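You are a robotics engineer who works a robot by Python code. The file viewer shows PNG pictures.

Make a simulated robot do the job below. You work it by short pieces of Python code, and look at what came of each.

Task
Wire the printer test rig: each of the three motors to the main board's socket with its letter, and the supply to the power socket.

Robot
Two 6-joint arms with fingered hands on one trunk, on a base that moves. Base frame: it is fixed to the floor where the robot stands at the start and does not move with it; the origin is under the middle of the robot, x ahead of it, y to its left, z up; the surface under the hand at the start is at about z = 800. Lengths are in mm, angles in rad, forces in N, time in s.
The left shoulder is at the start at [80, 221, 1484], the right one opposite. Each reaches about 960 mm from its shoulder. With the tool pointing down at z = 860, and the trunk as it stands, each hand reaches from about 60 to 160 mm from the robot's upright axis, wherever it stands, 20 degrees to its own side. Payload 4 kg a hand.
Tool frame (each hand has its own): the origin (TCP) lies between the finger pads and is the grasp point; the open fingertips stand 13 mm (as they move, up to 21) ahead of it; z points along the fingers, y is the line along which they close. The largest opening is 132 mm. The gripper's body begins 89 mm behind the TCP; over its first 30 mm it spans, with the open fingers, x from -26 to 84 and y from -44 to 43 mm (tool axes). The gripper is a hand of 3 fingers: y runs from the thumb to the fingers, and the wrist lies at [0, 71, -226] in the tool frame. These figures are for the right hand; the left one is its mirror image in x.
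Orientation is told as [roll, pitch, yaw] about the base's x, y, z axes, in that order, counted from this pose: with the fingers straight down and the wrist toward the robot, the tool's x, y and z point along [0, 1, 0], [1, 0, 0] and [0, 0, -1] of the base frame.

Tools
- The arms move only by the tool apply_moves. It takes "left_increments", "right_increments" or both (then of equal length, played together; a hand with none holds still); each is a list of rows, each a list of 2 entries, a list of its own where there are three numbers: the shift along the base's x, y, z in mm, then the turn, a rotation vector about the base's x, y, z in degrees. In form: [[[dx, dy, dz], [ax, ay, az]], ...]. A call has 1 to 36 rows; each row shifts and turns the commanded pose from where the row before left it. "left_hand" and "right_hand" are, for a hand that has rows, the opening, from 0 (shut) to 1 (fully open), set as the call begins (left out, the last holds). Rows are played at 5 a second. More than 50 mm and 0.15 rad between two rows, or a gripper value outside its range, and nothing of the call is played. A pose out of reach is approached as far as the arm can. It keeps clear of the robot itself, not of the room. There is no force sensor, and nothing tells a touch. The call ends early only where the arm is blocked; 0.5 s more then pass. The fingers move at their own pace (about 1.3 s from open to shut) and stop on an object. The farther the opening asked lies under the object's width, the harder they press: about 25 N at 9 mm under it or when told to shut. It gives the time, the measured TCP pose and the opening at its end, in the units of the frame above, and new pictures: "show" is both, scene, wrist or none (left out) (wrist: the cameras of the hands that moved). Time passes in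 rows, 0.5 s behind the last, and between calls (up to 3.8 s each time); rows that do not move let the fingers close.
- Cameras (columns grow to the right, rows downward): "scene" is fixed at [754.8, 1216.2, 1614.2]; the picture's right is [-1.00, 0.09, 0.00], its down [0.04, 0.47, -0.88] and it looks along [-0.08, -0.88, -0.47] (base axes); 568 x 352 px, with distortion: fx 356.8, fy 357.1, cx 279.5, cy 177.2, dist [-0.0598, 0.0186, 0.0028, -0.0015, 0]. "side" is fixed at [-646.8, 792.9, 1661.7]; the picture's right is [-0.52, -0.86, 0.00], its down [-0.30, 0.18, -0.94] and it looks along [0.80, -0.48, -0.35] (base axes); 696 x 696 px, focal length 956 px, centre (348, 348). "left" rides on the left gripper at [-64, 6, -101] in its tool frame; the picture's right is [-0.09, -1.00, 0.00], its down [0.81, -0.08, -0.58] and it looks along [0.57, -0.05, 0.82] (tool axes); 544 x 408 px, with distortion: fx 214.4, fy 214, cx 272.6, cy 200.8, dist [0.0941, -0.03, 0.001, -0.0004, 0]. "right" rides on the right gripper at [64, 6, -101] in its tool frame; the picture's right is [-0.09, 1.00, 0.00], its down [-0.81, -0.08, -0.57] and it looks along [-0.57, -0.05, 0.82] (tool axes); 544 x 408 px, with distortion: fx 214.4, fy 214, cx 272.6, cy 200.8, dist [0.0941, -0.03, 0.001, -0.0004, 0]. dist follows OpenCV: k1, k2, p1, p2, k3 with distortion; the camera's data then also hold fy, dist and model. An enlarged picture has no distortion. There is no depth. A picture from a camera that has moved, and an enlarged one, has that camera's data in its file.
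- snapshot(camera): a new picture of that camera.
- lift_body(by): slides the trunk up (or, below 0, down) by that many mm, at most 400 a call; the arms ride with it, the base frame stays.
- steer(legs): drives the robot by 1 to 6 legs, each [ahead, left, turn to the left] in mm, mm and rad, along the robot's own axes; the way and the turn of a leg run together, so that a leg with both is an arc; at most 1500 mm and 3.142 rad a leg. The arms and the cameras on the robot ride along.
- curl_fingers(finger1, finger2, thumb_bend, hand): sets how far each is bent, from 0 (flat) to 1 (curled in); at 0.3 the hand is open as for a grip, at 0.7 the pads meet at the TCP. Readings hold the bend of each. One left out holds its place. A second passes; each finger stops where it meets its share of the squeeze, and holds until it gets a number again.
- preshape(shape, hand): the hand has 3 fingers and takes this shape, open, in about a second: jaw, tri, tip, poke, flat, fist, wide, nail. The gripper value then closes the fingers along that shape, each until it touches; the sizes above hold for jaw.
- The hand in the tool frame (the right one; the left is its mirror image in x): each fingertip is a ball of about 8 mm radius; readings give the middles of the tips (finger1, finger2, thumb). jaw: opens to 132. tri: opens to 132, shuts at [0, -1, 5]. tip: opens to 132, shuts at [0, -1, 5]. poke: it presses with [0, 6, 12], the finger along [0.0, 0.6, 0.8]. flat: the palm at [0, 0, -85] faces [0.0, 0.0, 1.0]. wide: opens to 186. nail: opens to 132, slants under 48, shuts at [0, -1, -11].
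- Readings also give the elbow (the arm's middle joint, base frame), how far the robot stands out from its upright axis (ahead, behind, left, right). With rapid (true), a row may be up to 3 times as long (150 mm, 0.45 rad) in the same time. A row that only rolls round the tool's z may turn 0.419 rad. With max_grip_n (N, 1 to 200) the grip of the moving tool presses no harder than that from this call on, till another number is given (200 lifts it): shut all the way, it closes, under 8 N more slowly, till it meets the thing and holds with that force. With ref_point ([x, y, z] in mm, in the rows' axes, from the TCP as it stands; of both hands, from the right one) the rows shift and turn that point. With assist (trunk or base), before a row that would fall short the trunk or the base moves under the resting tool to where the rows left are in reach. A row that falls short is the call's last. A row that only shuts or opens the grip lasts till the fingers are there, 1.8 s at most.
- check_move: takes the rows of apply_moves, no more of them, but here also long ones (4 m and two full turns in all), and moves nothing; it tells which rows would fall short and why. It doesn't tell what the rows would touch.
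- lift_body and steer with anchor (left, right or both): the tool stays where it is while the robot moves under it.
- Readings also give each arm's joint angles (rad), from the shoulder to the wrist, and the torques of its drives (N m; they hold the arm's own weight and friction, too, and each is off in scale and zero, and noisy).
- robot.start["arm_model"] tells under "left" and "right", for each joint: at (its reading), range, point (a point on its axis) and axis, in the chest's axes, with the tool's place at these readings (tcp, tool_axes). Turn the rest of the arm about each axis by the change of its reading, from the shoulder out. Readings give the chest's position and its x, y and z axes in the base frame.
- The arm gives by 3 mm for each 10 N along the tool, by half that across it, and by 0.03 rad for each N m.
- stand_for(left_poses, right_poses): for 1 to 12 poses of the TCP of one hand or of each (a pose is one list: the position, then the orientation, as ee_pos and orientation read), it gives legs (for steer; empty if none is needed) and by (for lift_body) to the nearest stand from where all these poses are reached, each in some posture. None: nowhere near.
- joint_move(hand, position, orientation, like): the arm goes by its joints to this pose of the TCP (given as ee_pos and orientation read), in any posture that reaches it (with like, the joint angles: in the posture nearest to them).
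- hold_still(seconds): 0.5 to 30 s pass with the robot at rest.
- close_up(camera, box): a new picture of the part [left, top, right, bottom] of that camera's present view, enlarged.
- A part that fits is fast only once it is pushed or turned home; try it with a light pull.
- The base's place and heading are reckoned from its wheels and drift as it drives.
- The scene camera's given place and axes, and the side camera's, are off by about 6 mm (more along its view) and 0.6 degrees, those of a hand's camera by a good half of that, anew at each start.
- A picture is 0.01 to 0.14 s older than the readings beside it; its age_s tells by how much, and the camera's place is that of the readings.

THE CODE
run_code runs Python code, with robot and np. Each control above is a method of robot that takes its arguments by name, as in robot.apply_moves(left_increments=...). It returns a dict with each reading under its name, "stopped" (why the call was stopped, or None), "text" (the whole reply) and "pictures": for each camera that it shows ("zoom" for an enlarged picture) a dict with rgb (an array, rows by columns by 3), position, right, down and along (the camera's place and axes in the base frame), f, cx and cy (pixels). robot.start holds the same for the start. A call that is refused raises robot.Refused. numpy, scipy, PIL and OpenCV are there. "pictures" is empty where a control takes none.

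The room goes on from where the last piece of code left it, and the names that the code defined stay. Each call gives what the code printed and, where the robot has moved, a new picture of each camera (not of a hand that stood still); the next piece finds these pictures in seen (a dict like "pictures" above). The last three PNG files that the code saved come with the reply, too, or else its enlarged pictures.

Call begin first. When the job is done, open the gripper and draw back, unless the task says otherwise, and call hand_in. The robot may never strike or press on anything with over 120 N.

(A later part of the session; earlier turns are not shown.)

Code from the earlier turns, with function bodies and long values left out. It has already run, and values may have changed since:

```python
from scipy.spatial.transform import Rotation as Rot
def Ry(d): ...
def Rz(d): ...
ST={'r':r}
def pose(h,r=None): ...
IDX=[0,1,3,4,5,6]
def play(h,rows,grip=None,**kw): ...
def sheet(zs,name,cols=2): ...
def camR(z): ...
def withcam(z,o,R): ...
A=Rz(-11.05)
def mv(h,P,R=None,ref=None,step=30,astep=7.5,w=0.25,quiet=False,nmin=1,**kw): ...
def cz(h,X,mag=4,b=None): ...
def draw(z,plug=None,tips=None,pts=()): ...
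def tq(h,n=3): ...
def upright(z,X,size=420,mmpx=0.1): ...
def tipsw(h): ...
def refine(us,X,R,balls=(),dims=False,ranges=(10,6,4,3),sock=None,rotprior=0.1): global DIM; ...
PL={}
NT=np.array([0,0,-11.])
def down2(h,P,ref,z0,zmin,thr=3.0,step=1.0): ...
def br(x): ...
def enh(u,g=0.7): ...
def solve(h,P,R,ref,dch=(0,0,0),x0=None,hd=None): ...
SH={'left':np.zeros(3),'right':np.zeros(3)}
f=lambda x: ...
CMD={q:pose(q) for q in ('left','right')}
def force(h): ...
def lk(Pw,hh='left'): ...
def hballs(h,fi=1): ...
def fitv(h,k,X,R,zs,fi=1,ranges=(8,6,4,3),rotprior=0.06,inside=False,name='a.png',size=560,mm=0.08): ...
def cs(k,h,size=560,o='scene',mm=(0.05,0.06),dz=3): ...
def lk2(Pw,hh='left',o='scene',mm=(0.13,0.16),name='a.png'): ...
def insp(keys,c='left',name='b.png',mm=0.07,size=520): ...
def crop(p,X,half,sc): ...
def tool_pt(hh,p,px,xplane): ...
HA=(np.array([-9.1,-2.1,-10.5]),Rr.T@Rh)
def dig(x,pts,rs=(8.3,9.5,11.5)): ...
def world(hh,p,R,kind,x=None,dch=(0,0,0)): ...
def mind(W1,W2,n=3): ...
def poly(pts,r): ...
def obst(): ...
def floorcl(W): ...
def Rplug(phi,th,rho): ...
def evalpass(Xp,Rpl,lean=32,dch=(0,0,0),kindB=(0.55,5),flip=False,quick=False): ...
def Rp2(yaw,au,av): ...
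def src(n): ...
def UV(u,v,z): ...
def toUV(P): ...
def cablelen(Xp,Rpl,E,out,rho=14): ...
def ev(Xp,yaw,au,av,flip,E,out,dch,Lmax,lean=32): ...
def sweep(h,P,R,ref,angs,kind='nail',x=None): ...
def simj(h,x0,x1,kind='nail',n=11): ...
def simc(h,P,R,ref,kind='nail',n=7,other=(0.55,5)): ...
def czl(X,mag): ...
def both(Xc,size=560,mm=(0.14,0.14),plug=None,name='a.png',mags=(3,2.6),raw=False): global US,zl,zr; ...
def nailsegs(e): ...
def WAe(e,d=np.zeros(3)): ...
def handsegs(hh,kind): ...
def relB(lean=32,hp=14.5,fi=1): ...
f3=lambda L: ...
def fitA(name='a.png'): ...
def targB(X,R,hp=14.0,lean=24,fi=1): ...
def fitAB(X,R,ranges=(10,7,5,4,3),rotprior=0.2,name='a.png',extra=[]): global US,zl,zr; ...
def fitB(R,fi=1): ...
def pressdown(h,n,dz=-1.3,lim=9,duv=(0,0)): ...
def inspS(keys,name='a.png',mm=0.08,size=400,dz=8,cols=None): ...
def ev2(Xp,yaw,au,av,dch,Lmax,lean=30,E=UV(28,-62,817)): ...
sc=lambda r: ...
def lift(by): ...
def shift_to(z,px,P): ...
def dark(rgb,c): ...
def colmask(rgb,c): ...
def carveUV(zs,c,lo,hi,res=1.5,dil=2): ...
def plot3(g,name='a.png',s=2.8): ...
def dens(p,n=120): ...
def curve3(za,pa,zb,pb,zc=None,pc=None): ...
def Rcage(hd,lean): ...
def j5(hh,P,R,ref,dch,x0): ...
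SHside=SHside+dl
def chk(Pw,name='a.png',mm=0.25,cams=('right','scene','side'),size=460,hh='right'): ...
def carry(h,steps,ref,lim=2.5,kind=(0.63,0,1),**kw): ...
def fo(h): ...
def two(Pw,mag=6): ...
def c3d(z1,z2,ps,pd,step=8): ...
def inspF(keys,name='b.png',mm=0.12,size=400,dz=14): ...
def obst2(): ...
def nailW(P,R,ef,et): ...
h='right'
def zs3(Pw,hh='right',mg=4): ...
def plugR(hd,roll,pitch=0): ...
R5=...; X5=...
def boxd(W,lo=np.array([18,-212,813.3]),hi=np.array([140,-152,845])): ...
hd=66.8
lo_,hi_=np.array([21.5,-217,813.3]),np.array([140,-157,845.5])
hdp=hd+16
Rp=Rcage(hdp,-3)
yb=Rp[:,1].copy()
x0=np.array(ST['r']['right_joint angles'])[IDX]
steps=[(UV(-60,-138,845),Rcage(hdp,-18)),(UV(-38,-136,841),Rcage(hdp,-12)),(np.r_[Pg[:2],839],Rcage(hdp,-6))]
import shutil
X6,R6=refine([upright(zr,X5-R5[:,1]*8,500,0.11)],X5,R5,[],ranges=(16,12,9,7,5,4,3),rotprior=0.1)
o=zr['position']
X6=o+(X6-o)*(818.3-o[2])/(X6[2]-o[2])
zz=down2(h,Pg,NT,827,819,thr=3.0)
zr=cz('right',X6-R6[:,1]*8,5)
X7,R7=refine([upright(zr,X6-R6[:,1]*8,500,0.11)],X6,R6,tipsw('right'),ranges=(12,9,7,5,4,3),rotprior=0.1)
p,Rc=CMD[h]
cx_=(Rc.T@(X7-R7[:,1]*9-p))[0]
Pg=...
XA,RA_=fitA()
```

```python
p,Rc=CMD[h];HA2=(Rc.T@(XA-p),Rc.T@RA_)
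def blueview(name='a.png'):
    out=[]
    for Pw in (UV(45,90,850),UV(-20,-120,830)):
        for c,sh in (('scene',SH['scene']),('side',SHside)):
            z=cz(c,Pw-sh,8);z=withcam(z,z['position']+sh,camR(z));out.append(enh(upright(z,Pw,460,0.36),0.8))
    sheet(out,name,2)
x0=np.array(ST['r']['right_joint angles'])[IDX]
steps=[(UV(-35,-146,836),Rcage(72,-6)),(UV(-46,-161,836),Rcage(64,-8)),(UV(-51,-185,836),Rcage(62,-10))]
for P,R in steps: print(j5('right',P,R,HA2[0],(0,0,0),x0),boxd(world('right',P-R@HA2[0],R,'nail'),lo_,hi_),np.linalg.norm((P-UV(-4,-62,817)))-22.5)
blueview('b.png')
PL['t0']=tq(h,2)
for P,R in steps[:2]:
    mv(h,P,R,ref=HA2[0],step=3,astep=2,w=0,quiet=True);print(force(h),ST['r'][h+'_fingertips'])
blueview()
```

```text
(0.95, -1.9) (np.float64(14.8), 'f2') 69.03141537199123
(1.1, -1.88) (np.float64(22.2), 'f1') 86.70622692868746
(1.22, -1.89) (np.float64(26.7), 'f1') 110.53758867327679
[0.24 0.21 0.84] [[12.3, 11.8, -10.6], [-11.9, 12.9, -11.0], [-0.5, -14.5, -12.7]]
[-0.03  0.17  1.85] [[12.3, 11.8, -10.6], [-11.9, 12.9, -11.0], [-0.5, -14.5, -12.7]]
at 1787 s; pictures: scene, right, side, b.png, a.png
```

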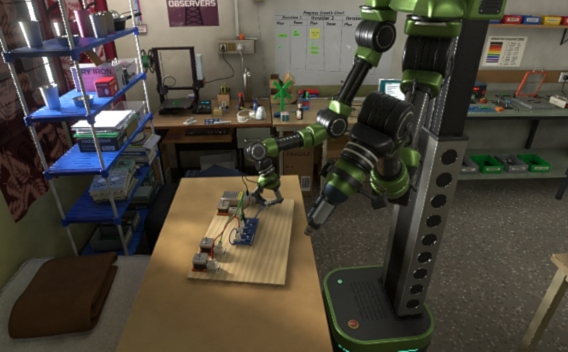

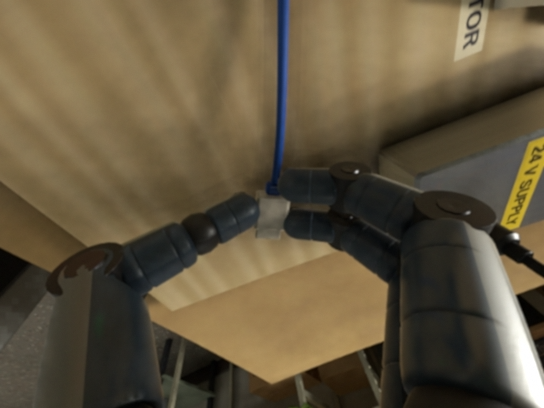

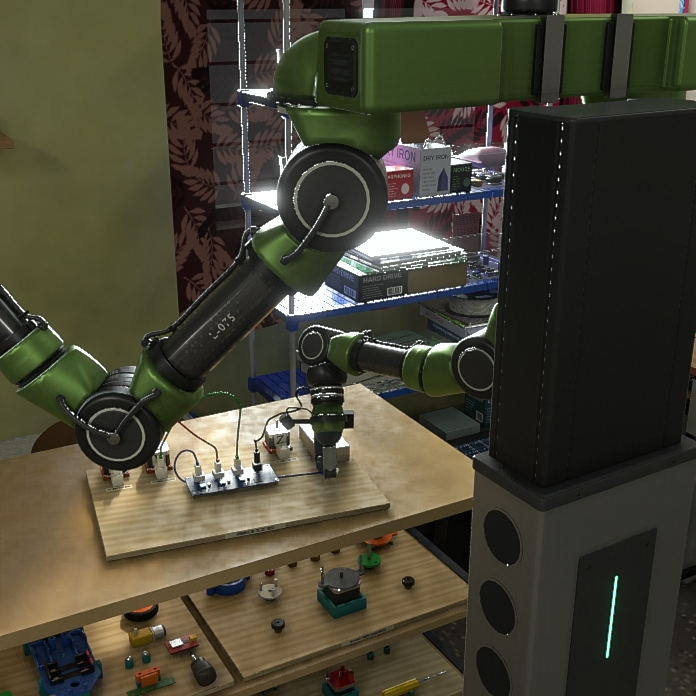

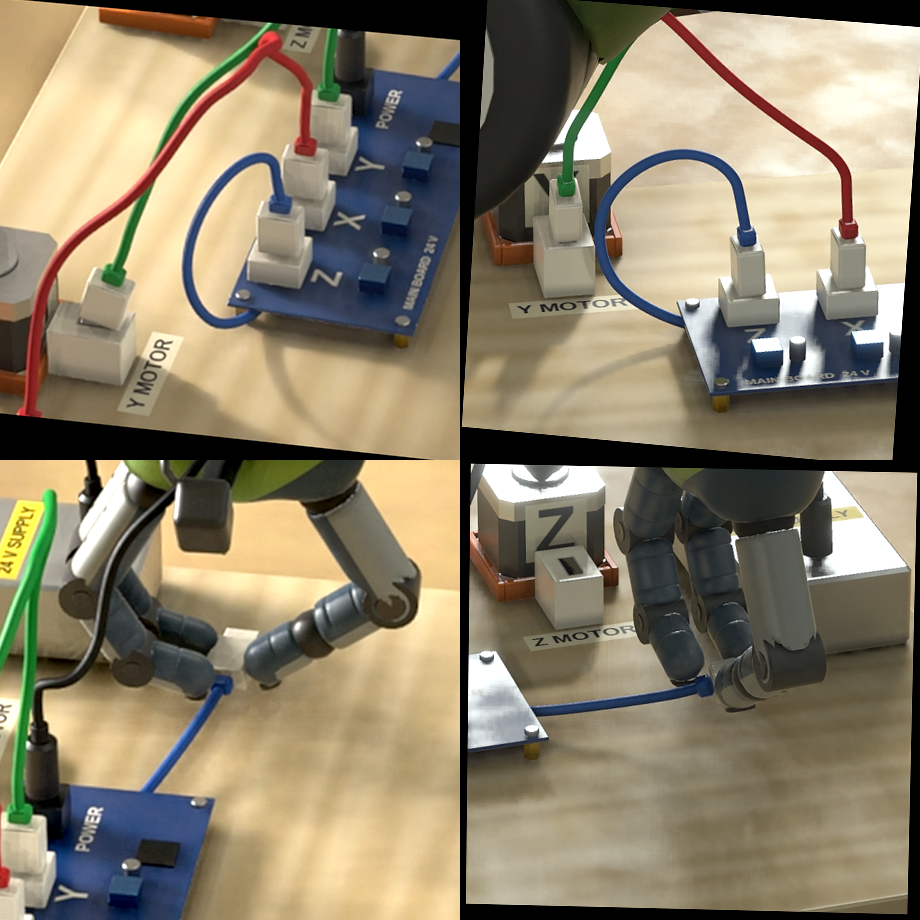

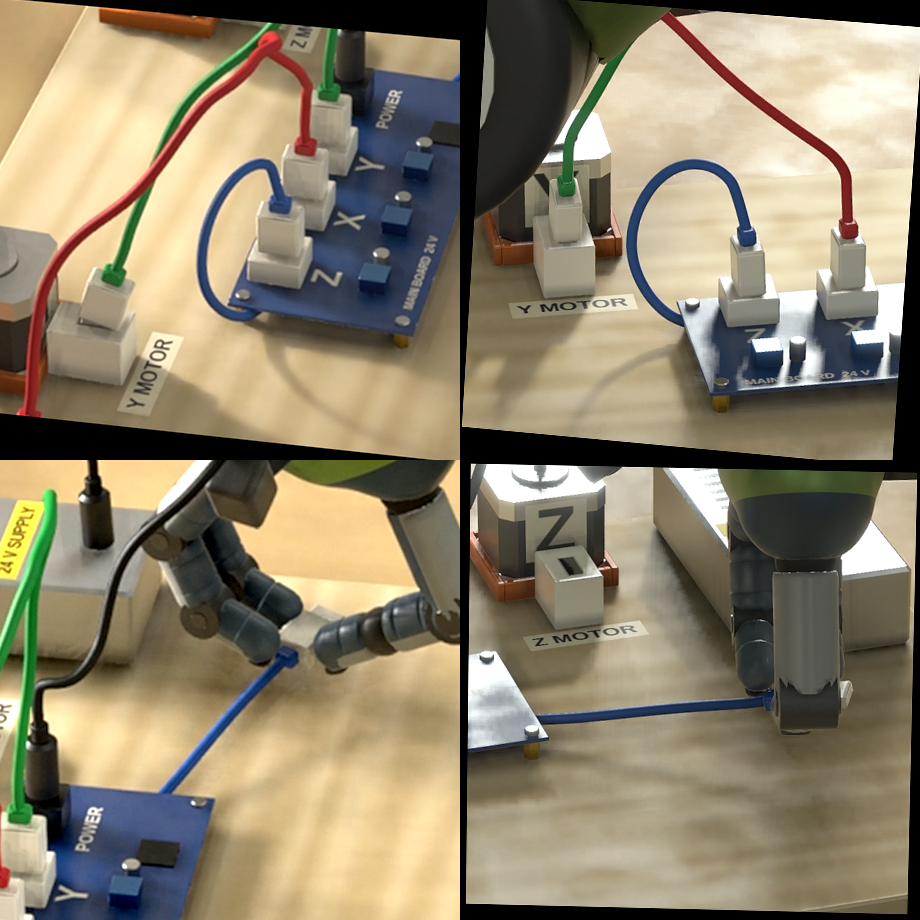

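```python
PL['t0']=tq(h,2)
for P in (UV(-48.5,-172,834),UV(-51,-183,833)):
    mv(h,P,Rcage(62,-10),ref=HA2[0],step=3,astep=2,w=0,quiet=True);print(force(h),ST['r'][h+'_fingertips'])
blueview();XA,RA_=fitA('b.png')
```

```text
[ 0.51  0.34 -0.68] [[12.3, 11.8, -10.6], [-11.9, 12.9, -11.0], [-0.5, -14.5, -12.7]]
[0.41 0.78 0.24] [[11.9, 11.8, -10.7], [-11.9, 12.9, -11.0], [-0.5, -14.5, -12.7]]
edges [64] median res px 0.35 
in A [ -7.03  -2.74 -12.72] [0.84 2.19 6.46]
at 1793 s; pictures: scene, right, side, a.png, b.png
```

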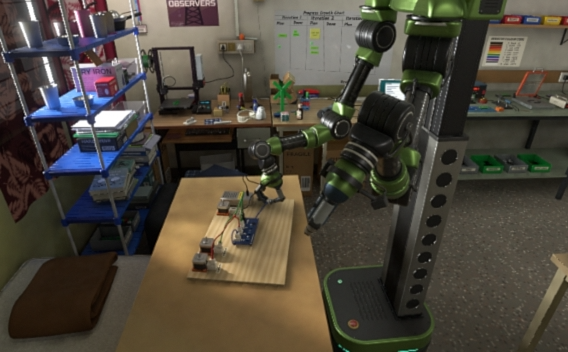

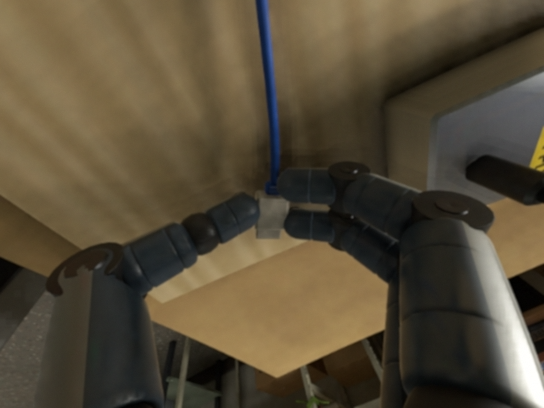

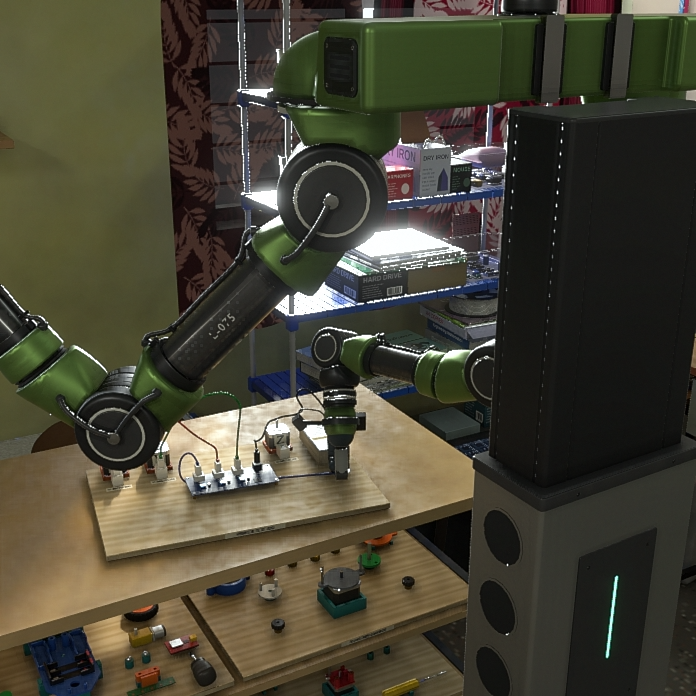

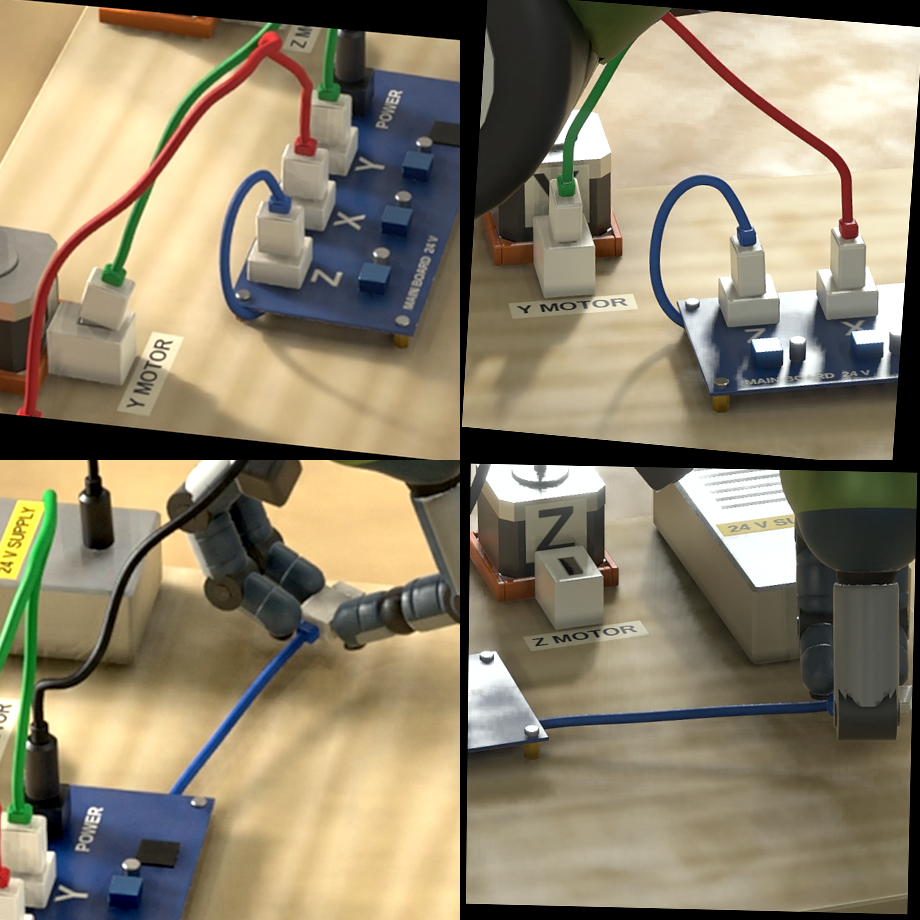

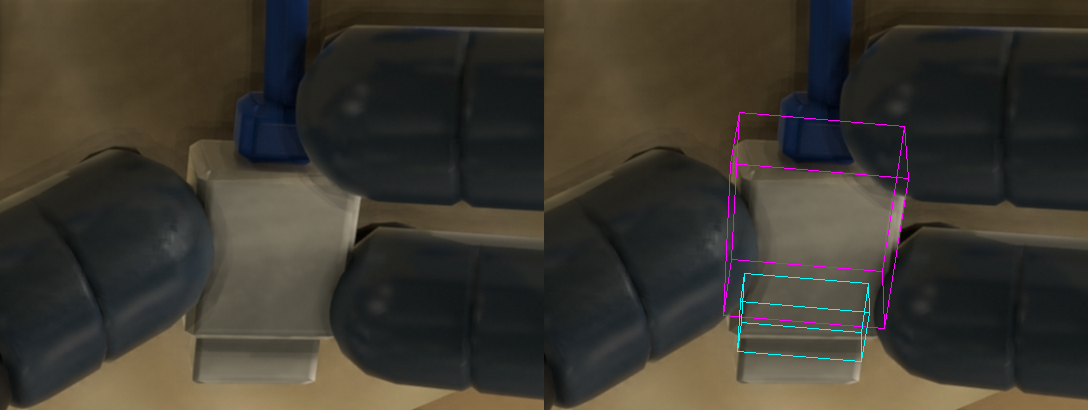

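```python
p,Rc=CMD[h];Xh,Rh=p+Rc@HA2[0],Rc@HA2[1]
zr=cz('right',Xh-Rh[:,1]*9,5);ims=[]
for a0 in (0,-5):
    Rh0=Rh@Rz(a0)
    X,R=refine([upright(zr,Xh-Rh[:,1]*9,500,0.11)],Xh,Rh0,tipsw('right'),ranges=(7,5,4,3),rotprior=0.25)
    print('in A',Rc.T@(X-p),Rot.from_matrix(HA[1].T@Rc.T@R).as_rotvec(degrees=True));ims.append(draw({**zr,'rgb':enh(zr,0.8)},(X,R)))
sheet(ims,'a.png',2)
O=obst2()
for yaw in (-60,-42,-25):
  for au in (-55,-44,-33):
    for av in (-25,-14,0):
      for Pq in (UV(-30,-95,856),):
        for dz in (0,-30):
          e=ev2(Pq,yaw,au,av,(0,0,dz),112)
          if e:print(e)
```

```text
, 'dch': (0, 0, 0), 'L': 101, 'bd': -112, 'cb': (14.3, 'th'), 'hh': (20.7, 'cam', 'f2'), 'oa': (32.9, 'cam', 'black'), 'ob': (-17.2, 'neck', 'green'), 'fl': (33.1, 33.3), 'xa': [-0.28, 0.0, 1.39, 1.13, -1.01, 0.41], 'xb': [-0.15, 0.37, 1.2, 0.09, -1.53, -1.73]}
{'X': [-30.0, -95.0, 856.0], 'ang': (-60, -33, 0), 'dch': (0, 0, -30), 'L': 101, 'bd': -112, 'cb': (14.3, 'th'), 'hh': (20.7, 'cam', 'f2'), 'oa': (32.9, 'cam', 'black'), 'ob': (-17.2, 'neck', 'green'), 'fl': (33.1, 33.3), 'xa': [-0.28, -0.02, 1.51, 1.08, -1.05, 0.51], 'xb': [-0.15, 0.36, 1.3, 0.09, -1.62, -1.73]}
{'X': [-30.0, -95.0, 856.0], 'ang': (-42, -55, -14), 'dch': (0, 0, 0), 'L': 99, 'bd': -130, 'cb': (15.5, 'f1'), 'hh': (20.7, 'cam', 'f2'), 'oa': (-1.3, 'f1', 'black'), 'ob': (8.1, 'f1', 'black'), 'fl': (35.8, 13.6), 'xa': [-0.28, 0.25, 1.28, 0.74, -1.61, 0.48], 'xb': [0.01, 0.26, 1.17, 0.49, -1.46, -1.45]}
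{'X': [-30.0, -95.0, 856.0], 'ang': (-42, -55, -14), 'dch': (0, 0, -30), 'L': 99, 'bd': -130, 'cb': (15.5, 'f1'), 'hh': (20.7, 'cam', 'f2'), 'oa': (-1.3, 'f1', 'black'), 'ob': (8.1, 'f1', 'black'), 'fl': (35.8, 13.6), 'xa': [-0.28, 0.24, 1.38, 0.74, -1.68, 0.55], 'xb': [0.01, 0.24, 1.29, 0.48, -1.55, -1.41]}
{'X': [-30.0, -95.0, 856.0], 'ang': (-42, -55, 0), 'dch': (0, 0, 0), 'L': 92, 'bd': -128, 'cb': (15.0, 'f1'), 'hh': (20.7, 'cam', 'f2'), 'oa': (7.0, 'f1', 'black'), 'ob': (-18.1, 'neck', 'green'), 'fl': (33.8, 18.9), 'xa': [-0.26, 0.23, 1.28, 0.86, -1.53, 0.64], 'xb': [-0.03, 0.43, 0.96, 0.38, -1.58, -1.56]}
{'X': [-30.0, -95.0, 856.0], 'ang': (-42, -55, 0), 'dch': (0, 0, -30), 'L': 92, 'bd': -128, 'cb': (15.0, 'f1'), 'hh': (20.7, 'cam', 'f2'), 'oa': (7.0, 'f1', 'black'), 'ob': (-18.1, 'neck', 'green'), 'fl': (33.8, 18.9), 'xa': [-0.26, 0.22, 1.38, 0.86, -1.59, 0.71], 'xb': [-0.03, 0.41, 1.09, 0.38, -1.68, -1.52]}
{'X': [-30.0, -95.0, 856.0], 'ang': (-42, -44, -25), 'dch': (0, 0, 0), 'L': 109, 'bd': -126, 'cb': (16.6, 'f1'), 'hh': (20.7, 'cam', 'f2'), 'oa': (4.0, 'f1', 'black'), 'ob': (6.9, 'f2', 'black'), 'fl': (36.3, 16.8), 'xa': [-0.26, 0.18, 1.33, 0.73, -1.54, 0.19], 'xb': [-0.03, 0.07, 1.43, 0.42, -1.24, -1.35]}
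{'X': [-30.0, -95.0, 856.0], 'ang': (-42, -44, -25), 'dch': (0, 0, -30), 'L': 109, 'bd': -126, 'cb': (16.6, 'f1'), 'hh': (20.7, 'cam', 'f2'), 'oa': (4.0, 'f1', 'black'), 'ob': (6.9, 'f2', 'black'), 'fl': (36.3, 16.8), 'xa': [-0.26, 0.17, 1.43, 0.73, -1.61, 0.26], 'xb': [-0.03, 0.06, 1.53, 0.41, -1.33, -1.31]}
{'X': [-30.0, -95.0, 856.0], 'ang': (-42, -44, -14), 'dch': (0, 0, 0), 'L': 104, 'bd': -127, 'cb': (16.1, 'f1'), 'hh': (20.7, 'cam', 'f2'), 'oa': (10.7, 'f1', 'black'), 'ob': (6.1, 'f2', 'black'), 'fl': (36.0, 22.3), 'xa': [-0.24, 0.18, 1.31, 0.84, -1.5, 0.31], 'xb': [-0.05, 0.18, 1.35, 0.34, -1.41, -1.4]}
{'X': [-30.0, -95.0, 856.0], 'ang': (-42, -44, -14), 'dch': (0, 0, -30), 'L': 104, 'bd': -127, 'cb': (16.1, 'f1'), 'hh': (20.7, 'cam', 'f2'), 'oa': (10.7, 'f1', 'black'), 'ob': (6.1, 'f2', 'black'), 'fl': (36.0, 22.3), 'xa': [-0.24, 0.16, 1.41, 0.84, -1.57, 0.37], 'xb': [-0.05, 0.17, 1.45, 0.34, -1.5, -1.37]}
{'X': [-30.0, -95.0, 856.0], 'ang': (-42, -44, 0), 'dch': (0, 0, 0), 'L': 98, 'bd': -127, 'cb': (15.6, 'f1'), 'hh': (20.7, 'cam', 'f2'), 'oa': (20.4, 'f1', 'black'), 'ob': (-6.9, 'f1', 'black'), 'fl': (33.4, 26.0), 'xa': [-0.22, 0.16, 1.29, 0.99, -1.44, 0.44], 'xb': [-0.09, 0.33, 1.19, 0.23, -1.58, -1.48]}
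{'X': [-30.0, -95.0, 856.0], 'ang': (-42, -44, 0), 'dch': (0, 0, -30), 'L': 98, 'bd': -127, 'cb': (15.6, 'f1'), 'hh': (20.7, 'cam', 'f2'), 'oa': (20.4, 'f1', 'black'), 'ob': (-6.9, 'f1', 'black'), 'fl': (33.4, 26.0), 'xa': [-0.22, 0.15, 1.4, 0.98, -1.49, 0.52], 'xb': [-0.09, 0.32, 1.29, 0.23, -1.67, -1.46]}
{'X': [-30.0, -95.0, 856.0], 'ang': (-42, -33, -14), 'dch': (0, 0, 0), 'L': 111, 'bd': -125, 'cb': (16.5, 'th'), 'hh': (20.7, 'cam', 'f2'), 'oa': (20.4, 'f1', 'black'), 'ob': (5.3, 'f2', 'black'), 'fl': (36.0, 29.0), 'xa': [-0.2, 0.13, 1.29, 0.97, -1.41, 0.09], 'xb': [-0.11, 0.11, 1.49, 0.18, -1.35, -1.34]}
{'X': [-30.0, -95.0, 856.0], 'ang': (-42, -33, -14), 'dch': (0, 0, -30), 'L': 111, 'bd': -125, 'cb': (16.5, 'th'), 'hh': (20.7, 'cam', 'f2'), 'oa': (20.4, 'f1', 'black'), 'ob': (5.3, 'f2', 'black'), 'fl': (36.0, 29.0), 'xa': [-0.2, 0.11, 1.4, 0.96, -1.46, 0.17], 'xb': [-0.11, 0.11, 1.58, 0.17, -1.44, -1.33]}
{'X': [-30.0, -95.0, 856.0], 'ang': (-42, -33, 0), 'dch': (0, 0, 0), 'L': 105, 'bd': -127, 'cb': (16.1, 'f1'), 'hh': (20.7, 'cam', 'f2'), 'oa': (31.6, 'cam', 'black'), 'ob': (-7.5, 'f1', 'black'), 'fl': (33.1, 33.3), 'xa': [-0.18, 0.12, 1.25, 1.13, -1.38, 0.21], 'xb': [-0.16, 0.26, 1.36, 0.07, -1.55, -1.42]}
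{'X': [-30.0, -95.0, 856.0], 'ang': (-42, -33, 0), 'dch': (0, 0, -30), 'L': 105, 'bd': -127, 'cb': (16.1, 'f1'), 'hh': (20.7, 'cam', 'f2'), 'oa': (31.6, 'cam', 'black'), 'ob': (-7.5, 'f1', 'black'), 'fl': (33.1, 33.3), 'xa': [-0.18, 0.1, 1.37, 1.12, -1.42, 0.29], 'xb': [-0.16, 0.26, 1.45, 0.07, -1.64, -1.41]}
{'X': [-30.0, -95.0, 856.0], 'ang': (-25, -55, -14), 'dch': (0, 0, 0), 'L': 107, 'bd': -140, 'cb': (15.8, 'f1'), 'hh': (20.7, 'cam', 'f2'), 'oa': (-6.8, 'f1', 'black'), 'ob': (7.4, 'f2', 'black'), 'fl': (35.8, 13.6), 'xa': [-0.26, 0.36, 1.12, 0.68, -1.78, 0.21], 'xb': [-0.01, 0.09, 1.39, 0.47, -1.36, -1.14]}
{'X': [-30.0, -95.0, 856.0], 'ang': (-25, -55, -14), 'dch': (0, 0, -30), 'L': 107, 'bd': -140, 'cb': (15.8, 'f1'), 'hh': (20.7, 'cam', 'f2'), 'oa': (-6.8, 'f1', 'black'), 'ob': (7.4, 'f2', 'black'), 'fl': (35.8, 13.6), 'xa': [-0.26, 0.34, 1.23, 0.7, -1.86, 0.27], 'xb': [-0.01, 0.08, 1.5, 0.47, -1.44, -1.1]}
{'X': [-30.0, -95.0, 856.0], 'ang': (-25, -55, 0), 'dch': (0, 0, 0), 'L': 99, 'bd': -140, 'cb': (15.2, 'f1'), 'hh': (20.7, 'cam', 'f2'), 'oa': (-0.5, 'f1', 'black'), 'ob': (2.2, 'f1', 'black'), 'fl': (33.8, 18.9), 'xa': [-0.23, 0.35, 1.11, 0.82, -1.74, 0.39], 'xb': [-0.02, 0.25, 1.22, 0.41, -1.56, -1.26]}
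{'X': [-30.0, -95.0, 856.0], 'ang': (-25, -55, 0), 'dch': (0, 0, -30), 'L': 99, 'bd': -140, 'cb': (15.2, 'f1'), 'hh': (20.7, 'cam', 'f2'), 'oa': (-0.5, 'f1', 'black'), 'ob': (2.2, 'f1', 'black'), 'fl': (33.8, 18.9), 'xa': [-0.24, 0.33, 1.22, 0.83, -1.8, 0.47], 'xb': [-0.02, 0.24, 1.33, 0.41, -1.64, -1.22]}
{'X': [-30.0, -95.0, 856.0], 'ang': (-25, -44, -14), 'dch': (0, 0, 0), 'L': 112, 'bd': -138, 'cb': (16.2, 'f1'), 'hh': (20.7, 'cam', 'f2'), 'oa': (5.5, 'f1', 'black'), 'ob': (6.4, 'f2', 'black'), 'fl': (36.0, 22.3), 'xa': [-0.21, 0.31, 1.13, 0.8, -1.71, 0.05], 'xb': [-0.09, 0.05, 1.52, 0.28, -1.34, -1.06]}
{'X': [-30.0, -95.0, 856.0], 'ang': (-25, -44, -14), 'dch': (0, 0, -30), 'L': 112, 'bd': -138, 'cb': (16.2, 'f1'), 'hh': (20.7, 'cam', 'f2'), 'oa': (5.5, 'f1', 'black'), 'ob': (6.4, 'f2', 'black'), 'fl': (36.0, 22.3), 'xa': [-0.21, 0.29, 1.25, 0.81, -1.78, 0.12], 'xb': [-0.09, 0.04, 1.61, 0.28, -1.43, -1.03]}
{'X': [-30.0, -95.0, 856.0], 'ang': (-25, -44, 0), 'dch': (0, 0, 0), 'L': 104, 'bd': -140, 'cb': (15.6, 'f1'), 'hh': (20.7, 'cam', 'f2'), 'oa': (13.9, 'f1', 'black'), 'ob': (-9.6, 'f2', 'black'), 'fl': (33.4, 26.0), 'xa': [-0.18, 0.31, 1.1, 0.94, -1.68, 0.21], 'xb': [-0.09, 0.2, 1.38, 0.24, -1.56, -1.17]}
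{'X': [-30.0, -95.0, 856.0], 'ang': (-25, -44, 0), 'dch': (0, 0, -30), 'L': 104, 'bd': -140, 'cb': (15.6, 'f1'), 'hh': (20.7, 'cam', 'f2'), 'oa': (13.9, 'f1', 'black'), 'ob': (-9.6, 'f2', 'black'), 'fl': (33.4, 26.0), 'xa': [-0.18, 0.28, 1.22, 0.95, -1.74, 0.29], 'xb': [-0.09, 0.2, 1.47, 0.24, -1.65, -1.15]}
{'X': [-30.0, -95.0, 856.0], 'ang': (-25, -33, 0), 'dch': (0, 0, 0), 'L': 109, 'bd': -140, 'cb': (16.0, 'f1'), 'hh': (20.7, 'cam', 'f2'), 'oa': (26.9, 'f1', 'black'), 'ob': (-3.1, 'f1', 'black'), 'fl': (33.1, 33.3), 'xa': [-0.13, 0.29, 1.02, 1.07, -1.65, 0.0], 'xb': [-0.18, 0.16, 1.49, 0.05, -1.56, -1.09]}
{'X': [-30.0, -95.0, 856.0], 'ang': (-25, -33, 0), 'dch': (0, 0, -30), 'L': 109, 'bd': -140, 'cb': (16.0, 'f1'), 'hh': (20.7, 'cam', 'f2'), 'oa': (26.9, 'f1', 'black'), 'ob': (-3.1, 'f1', 'black'), 'fl': (33.1, 33.3), 'xa': [-0.13, 0.26, 1.16, 1.08, -1.7, 0.1], 'xb': [-0.18, 0.17, 1.57, 0.05, -1.65, -1.09]}
at 1793 s; pictures: a.png
```

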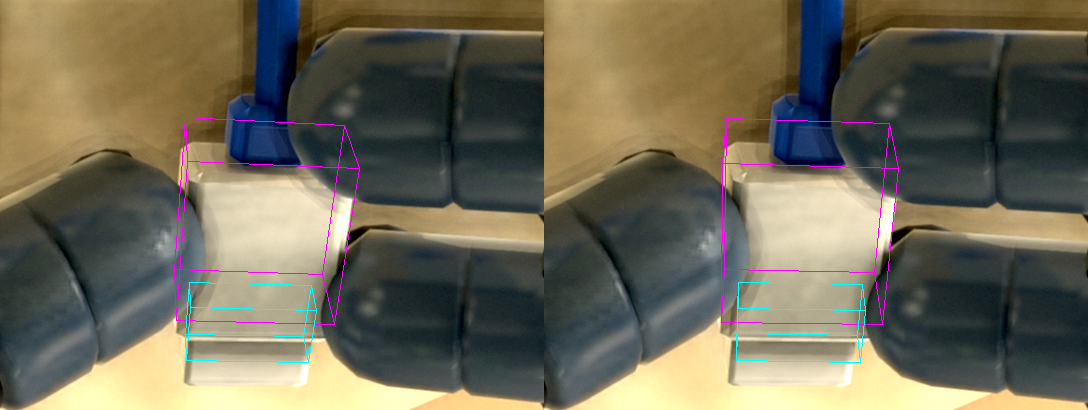

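```python
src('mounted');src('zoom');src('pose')
print(pose(h)[0]-CMD[h][0],Rot.from_matrix(pose(h)[1]@CMD[h][1].T).as_rotvec(degrees=True))
p,Rc=pose(h);Xh,Rh=p+Rc@HA2[0],Rc@HA2[1]
zr=cz('right',Xh-Rh[:,1]*9,5);ims=[]
bl=[p+Rc@np.array(t) for t in ST['r']['right_fingertips']]
for a0 in (0,-5):
    Rh0=Rh@Rz(a0)
    X,R=refine([upright(zr,Xh-Rh[:,1]*9,500,0.11)],Xh,Rh0,bl,ranges=(10,7,5,4,3),rotprior=0.25)
    print('in A',Rc.T@(X-p),Rot.from_matrix(HA[1].T@Rc.T@R).as_rotvec(degrees=True));ims.append(draw({**zr,'rgb':enh(zr,0.8)},(X,R)))
sheet(ims,'a.png',2)
```

```text
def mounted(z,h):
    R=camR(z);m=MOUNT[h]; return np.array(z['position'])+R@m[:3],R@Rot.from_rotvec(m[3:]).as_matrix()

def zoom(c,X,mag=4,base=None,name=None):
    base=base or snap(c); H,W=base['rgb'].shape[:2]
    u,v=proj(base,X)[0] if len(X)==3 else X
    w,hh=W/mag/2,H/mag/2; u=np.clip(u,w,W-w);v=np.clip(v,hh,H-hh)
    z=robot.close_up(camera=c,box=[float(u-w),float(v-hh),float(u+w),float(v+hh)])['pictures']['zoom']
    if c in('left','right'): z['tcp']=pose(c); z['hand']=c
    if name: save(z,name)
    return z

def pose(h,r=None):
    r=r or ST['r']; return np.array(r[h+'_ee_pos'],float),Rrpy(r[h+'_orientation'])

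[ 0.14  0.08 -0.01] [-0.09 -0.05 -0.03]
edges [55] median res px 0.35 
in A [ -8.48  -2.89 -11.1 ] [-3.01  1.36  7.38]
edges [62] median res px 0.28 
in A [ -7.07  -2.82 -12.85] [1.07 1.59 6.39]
at 1793 s; pictures: a.png
```

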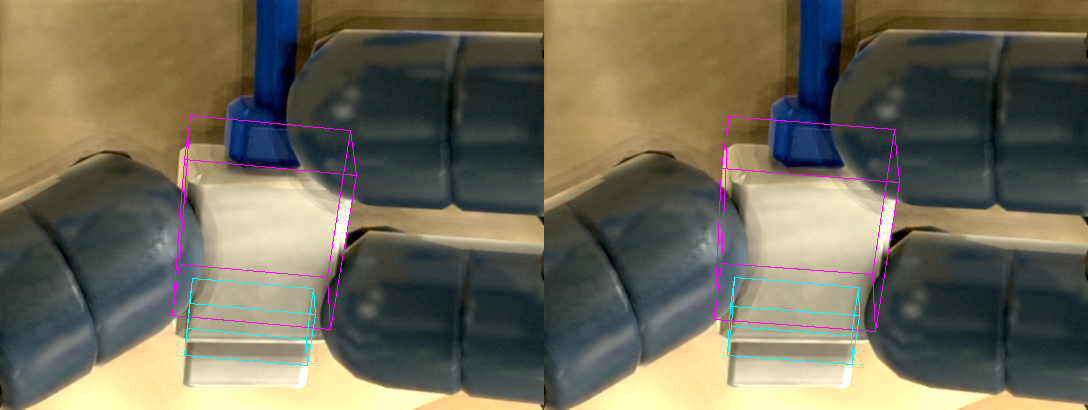

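```python
ims=[]
for a0 in (0,-4):
    X,R=refine([upright(zr,Xh-Rh[:,1]*9,500,0.11)],Xh+zr['down']*2.0,Rh@Rz(a0),bl,ranges=(10,7,5,4,3),rotprior=0.25)
    print('in A',Rc.T@(X-p),Rot.from_matrix(HA[1].T@Rc.T@R).as_rotvec(degrees=True));ims.append(draw({**zr,'rgb':enh(zr,0.8)},(X,R)))
sheet(ims,'a.png',2)
HA2=(Rc.T@(X-p),Rc.T@R)
chk(X-R[:,1]*8,mm=0.14,name='b.png',cams=('scene','side'))
```

```text
edges [89] median res px 0.36 
in A [ -9.15  -3.3  -14.13] [-6.03 -3.26  6.44]
edges [77] median res px 0.31 
in A [ -9.08  -2.73 -14.26] [-6.53 -1.55  4.38]
at 1793 s; pictures: a.png, b.png
```

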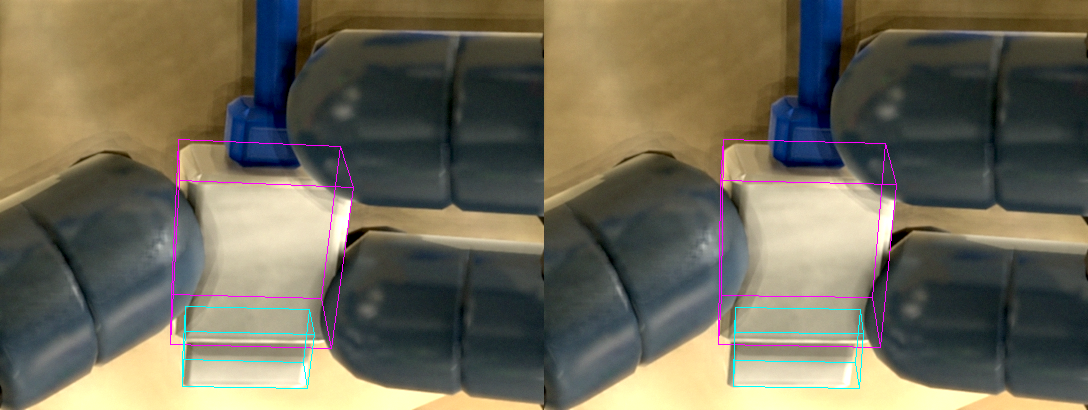

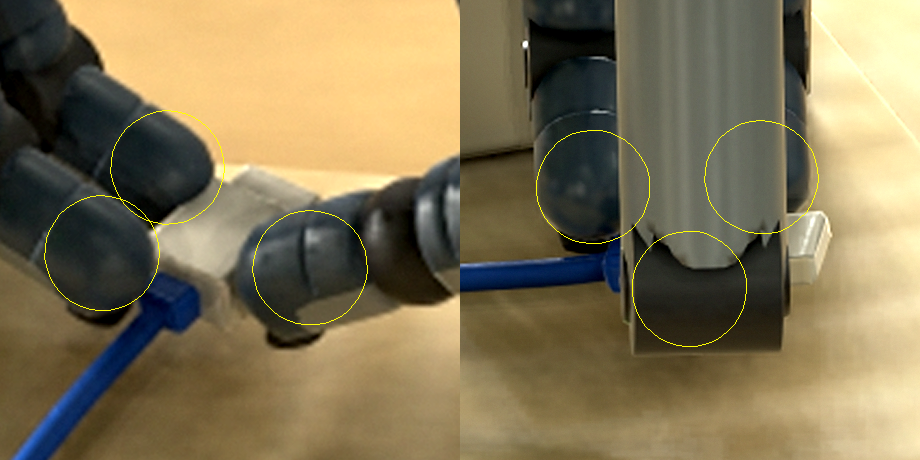

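```python
HA_old=HA
HA=(np.array([-10.3,-2.3,-12.2]),HA2[1])
for Xp,ang in ((UV(-30,-95,856),(-42,-44,-14)),(UV(-38,-98,856),(-42,-44,-14)),(UV(-40,-100,858),(-45,-46,-12))):
    print(ev2(Xp,*ang,(0,0,-10),125))
Xp=UV(-38,-98,856);Rb_=Rp2(-42,-44,-14);Rpl=Rb_@Ry(180);RA=Rpl@HA[1].T;pA=Xp-RA@HA[0]
p0,Ra=CMD[h];X0=p0+Ra@HA[0];rv=Rot.from_matrix(RA@Ra.T).as_rotvec();print(np.degrees(rv))
x=np.array(ST['r']['right_joint angles'])[IDX];STEPS=[]
for t,Pq in ((0.2,UV(-56,-170,838)),(0.4,UV(-57,-152,846)),(0.6,UV(-54,-133,852)),(0.8,UV(-47,-114,855)),(1,Xp)):
    R=Rot.from_rotvec(rv*t).as_matrix()@Ra;x=solve(h,Pq,R,HA[0],x0=x);W=world(h,Pq-R@HA[0],R,'nail',x)
    print(t,x.round(2),'L',[round(cablelen(Pq,R@HA[1],UV(e,-62,817),-A[:,1])[0]) for e in (-10,10)],boxd(W,lo_,hi_),f3(mind(W,O,1)),floorcl(W));STEPS.append((Pq,R))
```

```text
{'X': [-30.0, -95.0, 856.0], 'ang': (-42, -44, -14), 'dch': (0, 0, -10), 'L': 104, 'bd': -127, 'cb': (16.1, 'f1'), 'hh': (32.9, 'cam', 'f2'), 'oa': (12.8, 'f1', 'black'), 'ob': (6.1, 'f2', 'black'), 'fl': (36.8, 22.3), 'xa': [-0.22, 0.14, 1.34, 0.87, -1.47, 0.16], 'xb': [-0.05, 0.18, 1.39, 0.34, -1.44, -1.39]}
{'X': [-38.0, -98.0, 856.0], 'ang': (-42, -44, -14), 'dch': (0, 0, -10), 'L': 109, 'bd': -129, 'cb': (15.7, 'f1'), 'hh': (32.9, 'cam', 'f2'), 'oa': (15.3, 'f1', 'black'), 'ob': (5.1, 'f2', 'black'), 'fl': (36.8, 22.3), 'xa': [-0.23, 0.12, 1.37, 0.87, -1.48, 0.17], 'xb': [-0.05, 0.15, 1.42, 0.34, -1.45, -1.38]}
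{'X': [-40.0, -100.0, 858.0], 'ang': (-45, -46, -12), 'dch': (0, 0, -10), 'L': 109, 'bd': -126, 'cb': (15.4, 'f1'), 'hh': (32.9, 'cam', 'f2'), 'oa': (15.8, 'f1', 'black'), 'ob': (5.6, 'f2', 'black'), 'fl': (38.3, 23.7), 'xa': [-0.24, 0.1, 1.41, 0.87, -1.45, 0.28], 'xb': [-0.04, 0.2, 1.35, 0.35, -1.5, -1.45]}
[ 41.04 -30.32  11.97]
0.2 [-0.31  0.24  1.33  0.46 -1.82  0.77] L [99, 109] (np.float64(34.2), 'f1') [(1.9, 'cam', 'black')] (np.float64(15.3), 'th')
0.4 [-0.3   0.18  1.41  0.55 -1.74  0.65] L [89, 101] (np.float64(42.7), 'f2') [(18.5, 'cam', 'black')] (np.float64(24.6), 'th')
0.6 [-0.28  0.14  1.44  0.64 -1.65  0.52] L [83, 95] (np.float64(43.5), 'f2') [(28.5, 'f1', 'black')] (np.float64(31.9), 'th')
0.8 [-0.25  0.12  1.41  0.75 -1.55  0.35] L [82, 93] (np.float64(45.0), 'f2') [(19.1, 'f1', 'black')] (np.float64(35.5), 'f2')
1 [-0.23  0.13  1.33  0.87 -1.46  0.14] L [87, 95] (np.float64(46.1), 'f2') [(15.3, 'f1', 'black')] (np.float64(36.8), 'f2')
at 1793 s; pictures: none, as the robot has not moved
```

```python
for Pq,R in STEPS: mv(h,Pq,R,ref=HA[0],step=5,astep=3,quiet=True)
print(ST['r'][h+'_fingertips'],ST['r'][h+'_joint angles'])
z1,z2=two(UV(0,-90,880),6);shutil.copy('a.png','b.png');XA,RA_=fitA()
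```

```text
[[11.9, 11.8, -10.7], [-11.9, 12.9, -11.0], [-0.5, -14.5, -12.7]] [-0.225, 0.12, 0.0, 1.347, 0.876, -1.461, 0.141]
edges [85] median res px 0.29 
in A [-11.52  -3.1  -10.69] [-1.57 -5.24  3.6 ]
at 1799 s; pictures: scene, right, side, b.png, a.png
```

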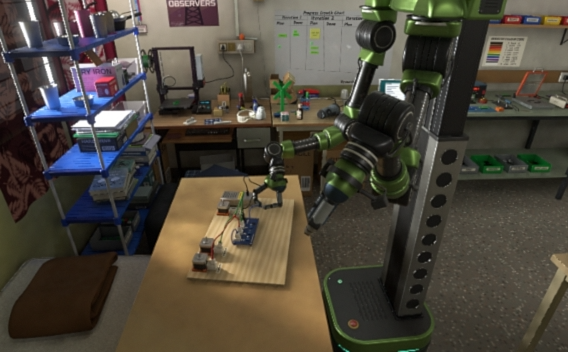

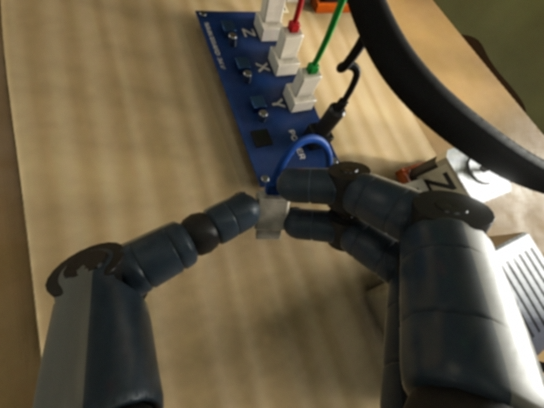

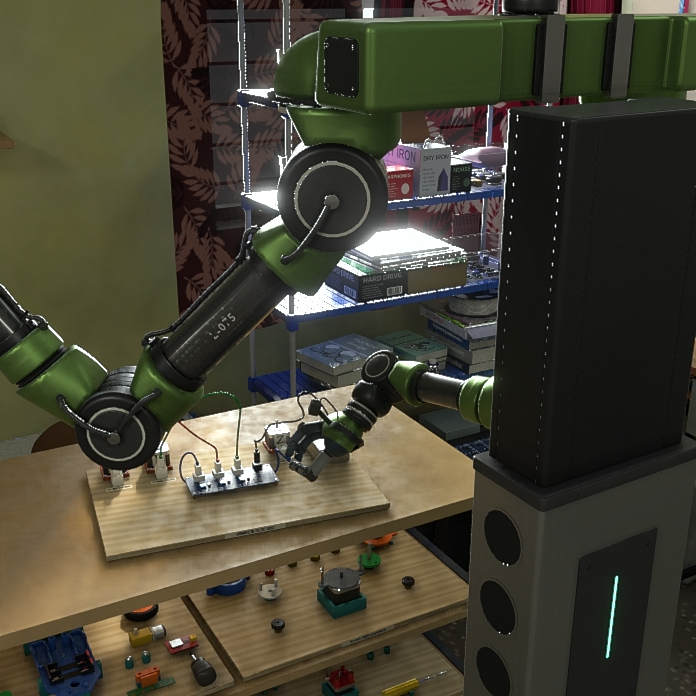

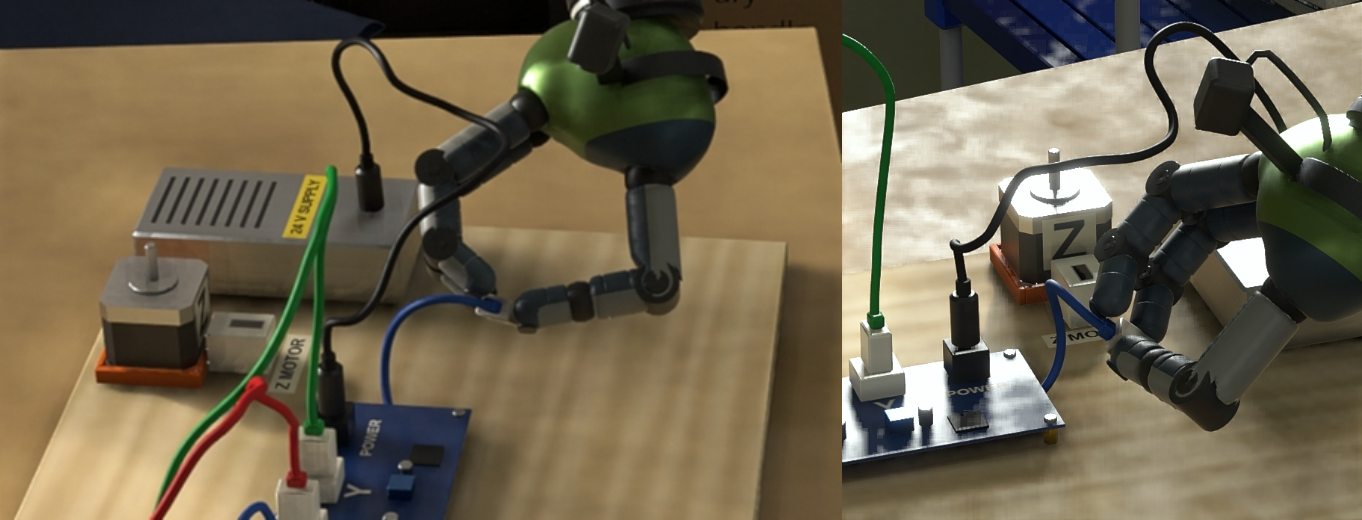

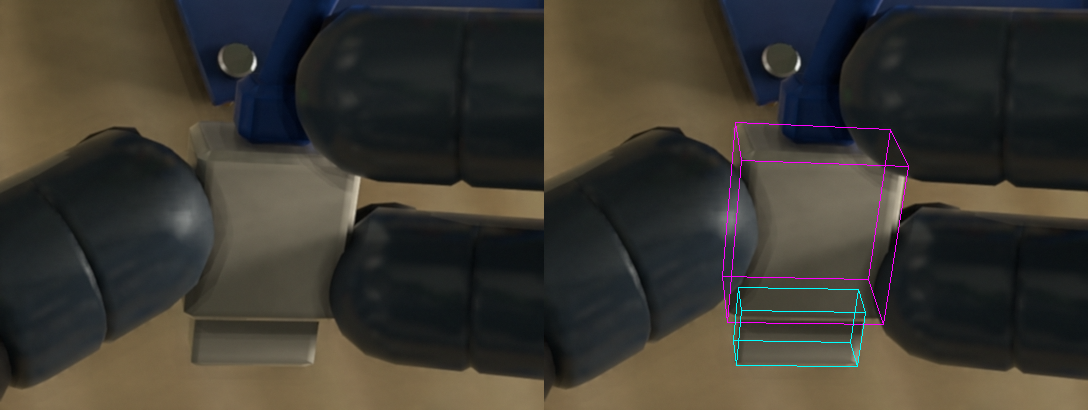

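```python
p,Rc=CMD['right'];XA,RA_=p+Rc@np.array([-10.8,-2.7,-11.4]),Rc@HA[1]@Rot.from_rotvec([-1,-2.5,2],degrees=True).as_matrix()
HA=(Rc.T@(XA-p),Rc.T@RA_)
O=obst2();xR=np.array(ST['r']['right_joint angles'])[IDX];WA=world('right',p,Rc,'nail',xR)
z3=np.zeros(3)
for lean in (26,30,34):
    pB,RB=targB(XA,RA_,14,lean,0)
    for idle in (0,0.15):
      for so in (70,38,12,0):
        P=pB-RB[:,2]*so;x=solve('left',P,RB,z3,(0,0,0),np.array([-.05,0.18,1.39,0.34,-1.44,-1.39]));W=world('left',P,RB,(idle,9,0),x)
        print(lean,idle,so,x.round(2),f3(mind(W,O,2)),f3(mind(W,WA,2)),floorcl(W)[0])
pB,RB=targB(XA,RA_,14,30,0);W=world('left',pB,RB,(0,9,0))
for n,v in W.items():print('  ',n,[toUV(s[0]).round().tolist() for s in v],toUV(v[-1][1]).round().tolist(),v[-1][2])
print(ST['r']['left_joint angles'])
```

```text
26 0 70 [ 0.06  0.2   1.45  0.3  -1.67 -1.48] [(26.6, 'f1', 'black'), (28.2, 'box', 'green')] [(50.3, 'f1', 'f1'), (51.2, 'f2', 'cam')] 60.8
26 0 38 [ 0.01  0.21  1.39  0.3  -1.6  -1.44] [(13.9, 'f1', 'black'), (26.8, 'box', 'green')] [(20.3, 'f1', 'f1'), (27.1, 'th', 'th')] 43.3
26 0 12 [-0.04  0.22  1.33  0.3  -1.55 -1.41] [(6.9, 'f1', 'black'), (12.1, 'f2', 'black')] [(1.9, 'f1', 'f1'), (8.9, 'th', 'th')] 29.1
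26 0 0 [-0.06  0.23  1.3   0.3  -1.52 -1.39] [(3.6, 'f2', 'black'), (5.8, 'f1', 'black')] [(1.3, 'f1', 'f1'), (6.4, 'th', 'th')] 22.5
26 0.15 70 [ 0.06  0.2   1.45  0.3  -1.67 -1.48] [(26.6, 'f1', 'black'), (28.2, 'box', 'green')] [(47.5, 'f2', 'cam'), (50.3, 'f1', 'f1')] 60.8
26 0.15 38 [ 0.01  0.21  1.39  0.3  -1.6  -1.44] [(13.9, 'f1', 'black'), (18.2, 'f2', 'black')] [(20.3, 'f1', 'f1'), (27.1, 'th', 'th')] 43.3
26 0.15 12 [-0.04  0.22  1.33  0.3  -1.55 -1.41] [(-1.5, 'f2', 'black'), (6.9, 'f1', 'black')] [(1.9, 'f1', 'f1'), (8.9, 'th', 'th')] 29.1
26 0.15 0 [-0.06  0.23  1.3   0.3  -1.52 -1.39] [(-8.4, 'f2', 'black'), (5.8, 'f1', 'black')] [(1.3, 'f1', 'f1'), (6.4, 'th', 'th')] 22.5
30 0 70 [ 0.08  0.15  1.5   0.33 -1.62 -1.46] [(31.5, 'f1', 'black'), (41.4, 'box', 'green')] [(48.8, 'f2', 'cam'), (51.3, 'f1', 'f1')] 57.8
30 0 38 [ 0.02  0.17  1.43  0.33 -1.55 -1.42] [(18.1, 'f1', 'black'), (29.7, 'f2', 'black')] [(21.3, 'f1', 'f1'), (26.1, 'th', 'th')] 41.2
30 0 12 [-0.03  0.18  1.37  0.33 -1.49 -1.38] [(11.3, 'f1', 'black'), (13.1, 'f2', 'black')] [(2.5, 'f1', 'f1'), (8.4, 'th', 'th')] 27.8
30 0 0 [-0.05  0.19  1.34  0.32 -1.47 -1.37] [(4.0, 'f2', 'black'), (9.0, 'f1', 'black')] [(1.2, 'f1', 'f1'), (6.5, 'th', 'th')] 21.6
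30 0.15 70 [ 0.08  0.15  1.5   0.33 -1.62 -1.46] [(29.6, 'f2', 'black'), (31.5, 'f1', 'black')] [(45.2, 'f2', 'cam'), (51.3, 'f1', 'f1')] 57.8
30 0.15 38 [ 0.02  0.17  1.43  0.33 -1.55 -1.42] [(17.5, 'f2', 'black'), (18.1, 'f1', 'black')] [(21.3, 'f1', 'f1'), (26.1, 'th', 'th')] 41.2
30 0.15 12 [-0.03  0.18  1.37  0.33 -1.49 -1.38] [(1.3, 'f2', 'black'), (11.3, 'f1', 'black')] [(2.5, 'f1', 'f1'), (8.4, 'th', 'th')] 27.8
30 0.15 0 [-0.05  0.19  1.34  0.32 -1.47 -1.37] [(-7.0, 'f2', 'black'), (9.0, 'f1', 'black')] [(1.2, 'f1', 'f1'), (6.5, 'th', 'th')] 21.6
34 0 70 [ 0.09  0.1   1.54  0.36 -1.56 -1.44] [(36.2, 'f1', 'black'), (45.0, 'f2', 'black')] [(46.7, 'f2', 'cam'), (52.3, 'f1', 'f1')] 54.6
34 0 38 [ 0.03  0.12  1.47  0.36 -1.49 -1.39] [(22.1, 'f1', 'black'), (28.9, 'f2', 'black')] [(22.3, 'f1', 'f1'), (25.1, 'th', 'th')] 39.0
34 0 12 [-0.02  0.14  1.41  0.35 -1.44 -1.36] [(13.3, 'f2', 'black'), (15.7, 'f1', 'black')] [(3.1, 'f1', 'f1'), (8.0, 'th', 'th')] 26.5
34 0 0 [-0.05  0.15  1.38  0.35 -1.41 -1.34] [(4.4, 'f2', 'black'), (12.4, 'f1', 'black')] [(1.2, 'f1', 'f1'), (6.5, 'th', 'th')] 20.6
34 0.15 70 [ 0.09  0.1   1.54  0.36 -1.56 -1.44] [(29.0, 'f2', 'black'), (36.2, 'f1', 'black')] [(43.2, 'f2', 'cam'), (52.3, 'f1', 'f1')] 54.6
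34 0.15 38 [ 0.03  0.12  1.47  0.36 -1.49 -1.39] [(16.1, 'f2', 'black'), (22.1, 'f1', 'black')] [(22.3, 'f1', 'f1'), (25.1, 'th', 'th')] 39.0
34 0.15 12 [-0.02  0.14  1.41  0.35 -1.44 -1.36] [(3.9, 'f2', 'black'), (15.7, 'f1', 'black')] [(3.1, 'f1', 'f1'), (8.0, 'th', 'th')] 26.5
34 0.15 0 [-0.05  0.15  1.38  0.35 -1.41 -1.34] [(-4.7, 'f2', 'black'), (12.4, 'f1', 'black')] [(1.2, 'f1', 'f1'), (6.5, 'th', 'th')] 20.6
   f1 [[-38.0, -99.0, 881.0], [-42.0, -89.0, 902.0], [-50.0, -67.0, 926.0]] [-68.0, -18.0, 940.0] 11.5
   f2 [[-5.0, -119.0, 962.0], [-14.0, -94.0, 963.0], [-26.0, -62.0, 959.0]] [-46.0, -10.0, 940.0] 11.5
   th [[-34.0, -76.0, 849.0], [-41.0, -56.0, 844.0], [-54.0, -23.0, 849.0]] [-68.0, 15.0, 888.0] 11.5
   palm [[-70.0, 21.0, 916.0]] [-65.0, 7.0, 941.0] 36
   neck [[-71.0, 23.0, 952.0]] [-83.0, 56.0, 1020.0] 40
   wrist [[-87.0, 65.0, 1044.0]] [-87.0, 65.0, 1044.0] 52
   cam [[-99.0, 12.0, 934.0]] [-131.0, -22.0, 929.0] 17
   box [[-28.0, 28.0, 940.0]] [-24.0, 17.0, 921.0] 12
[0.995, 0.637, 0.0, 1.864, 0.295, -1.728, -2.752]
at 1799 s; pictures: none, as the robot has not moved
```

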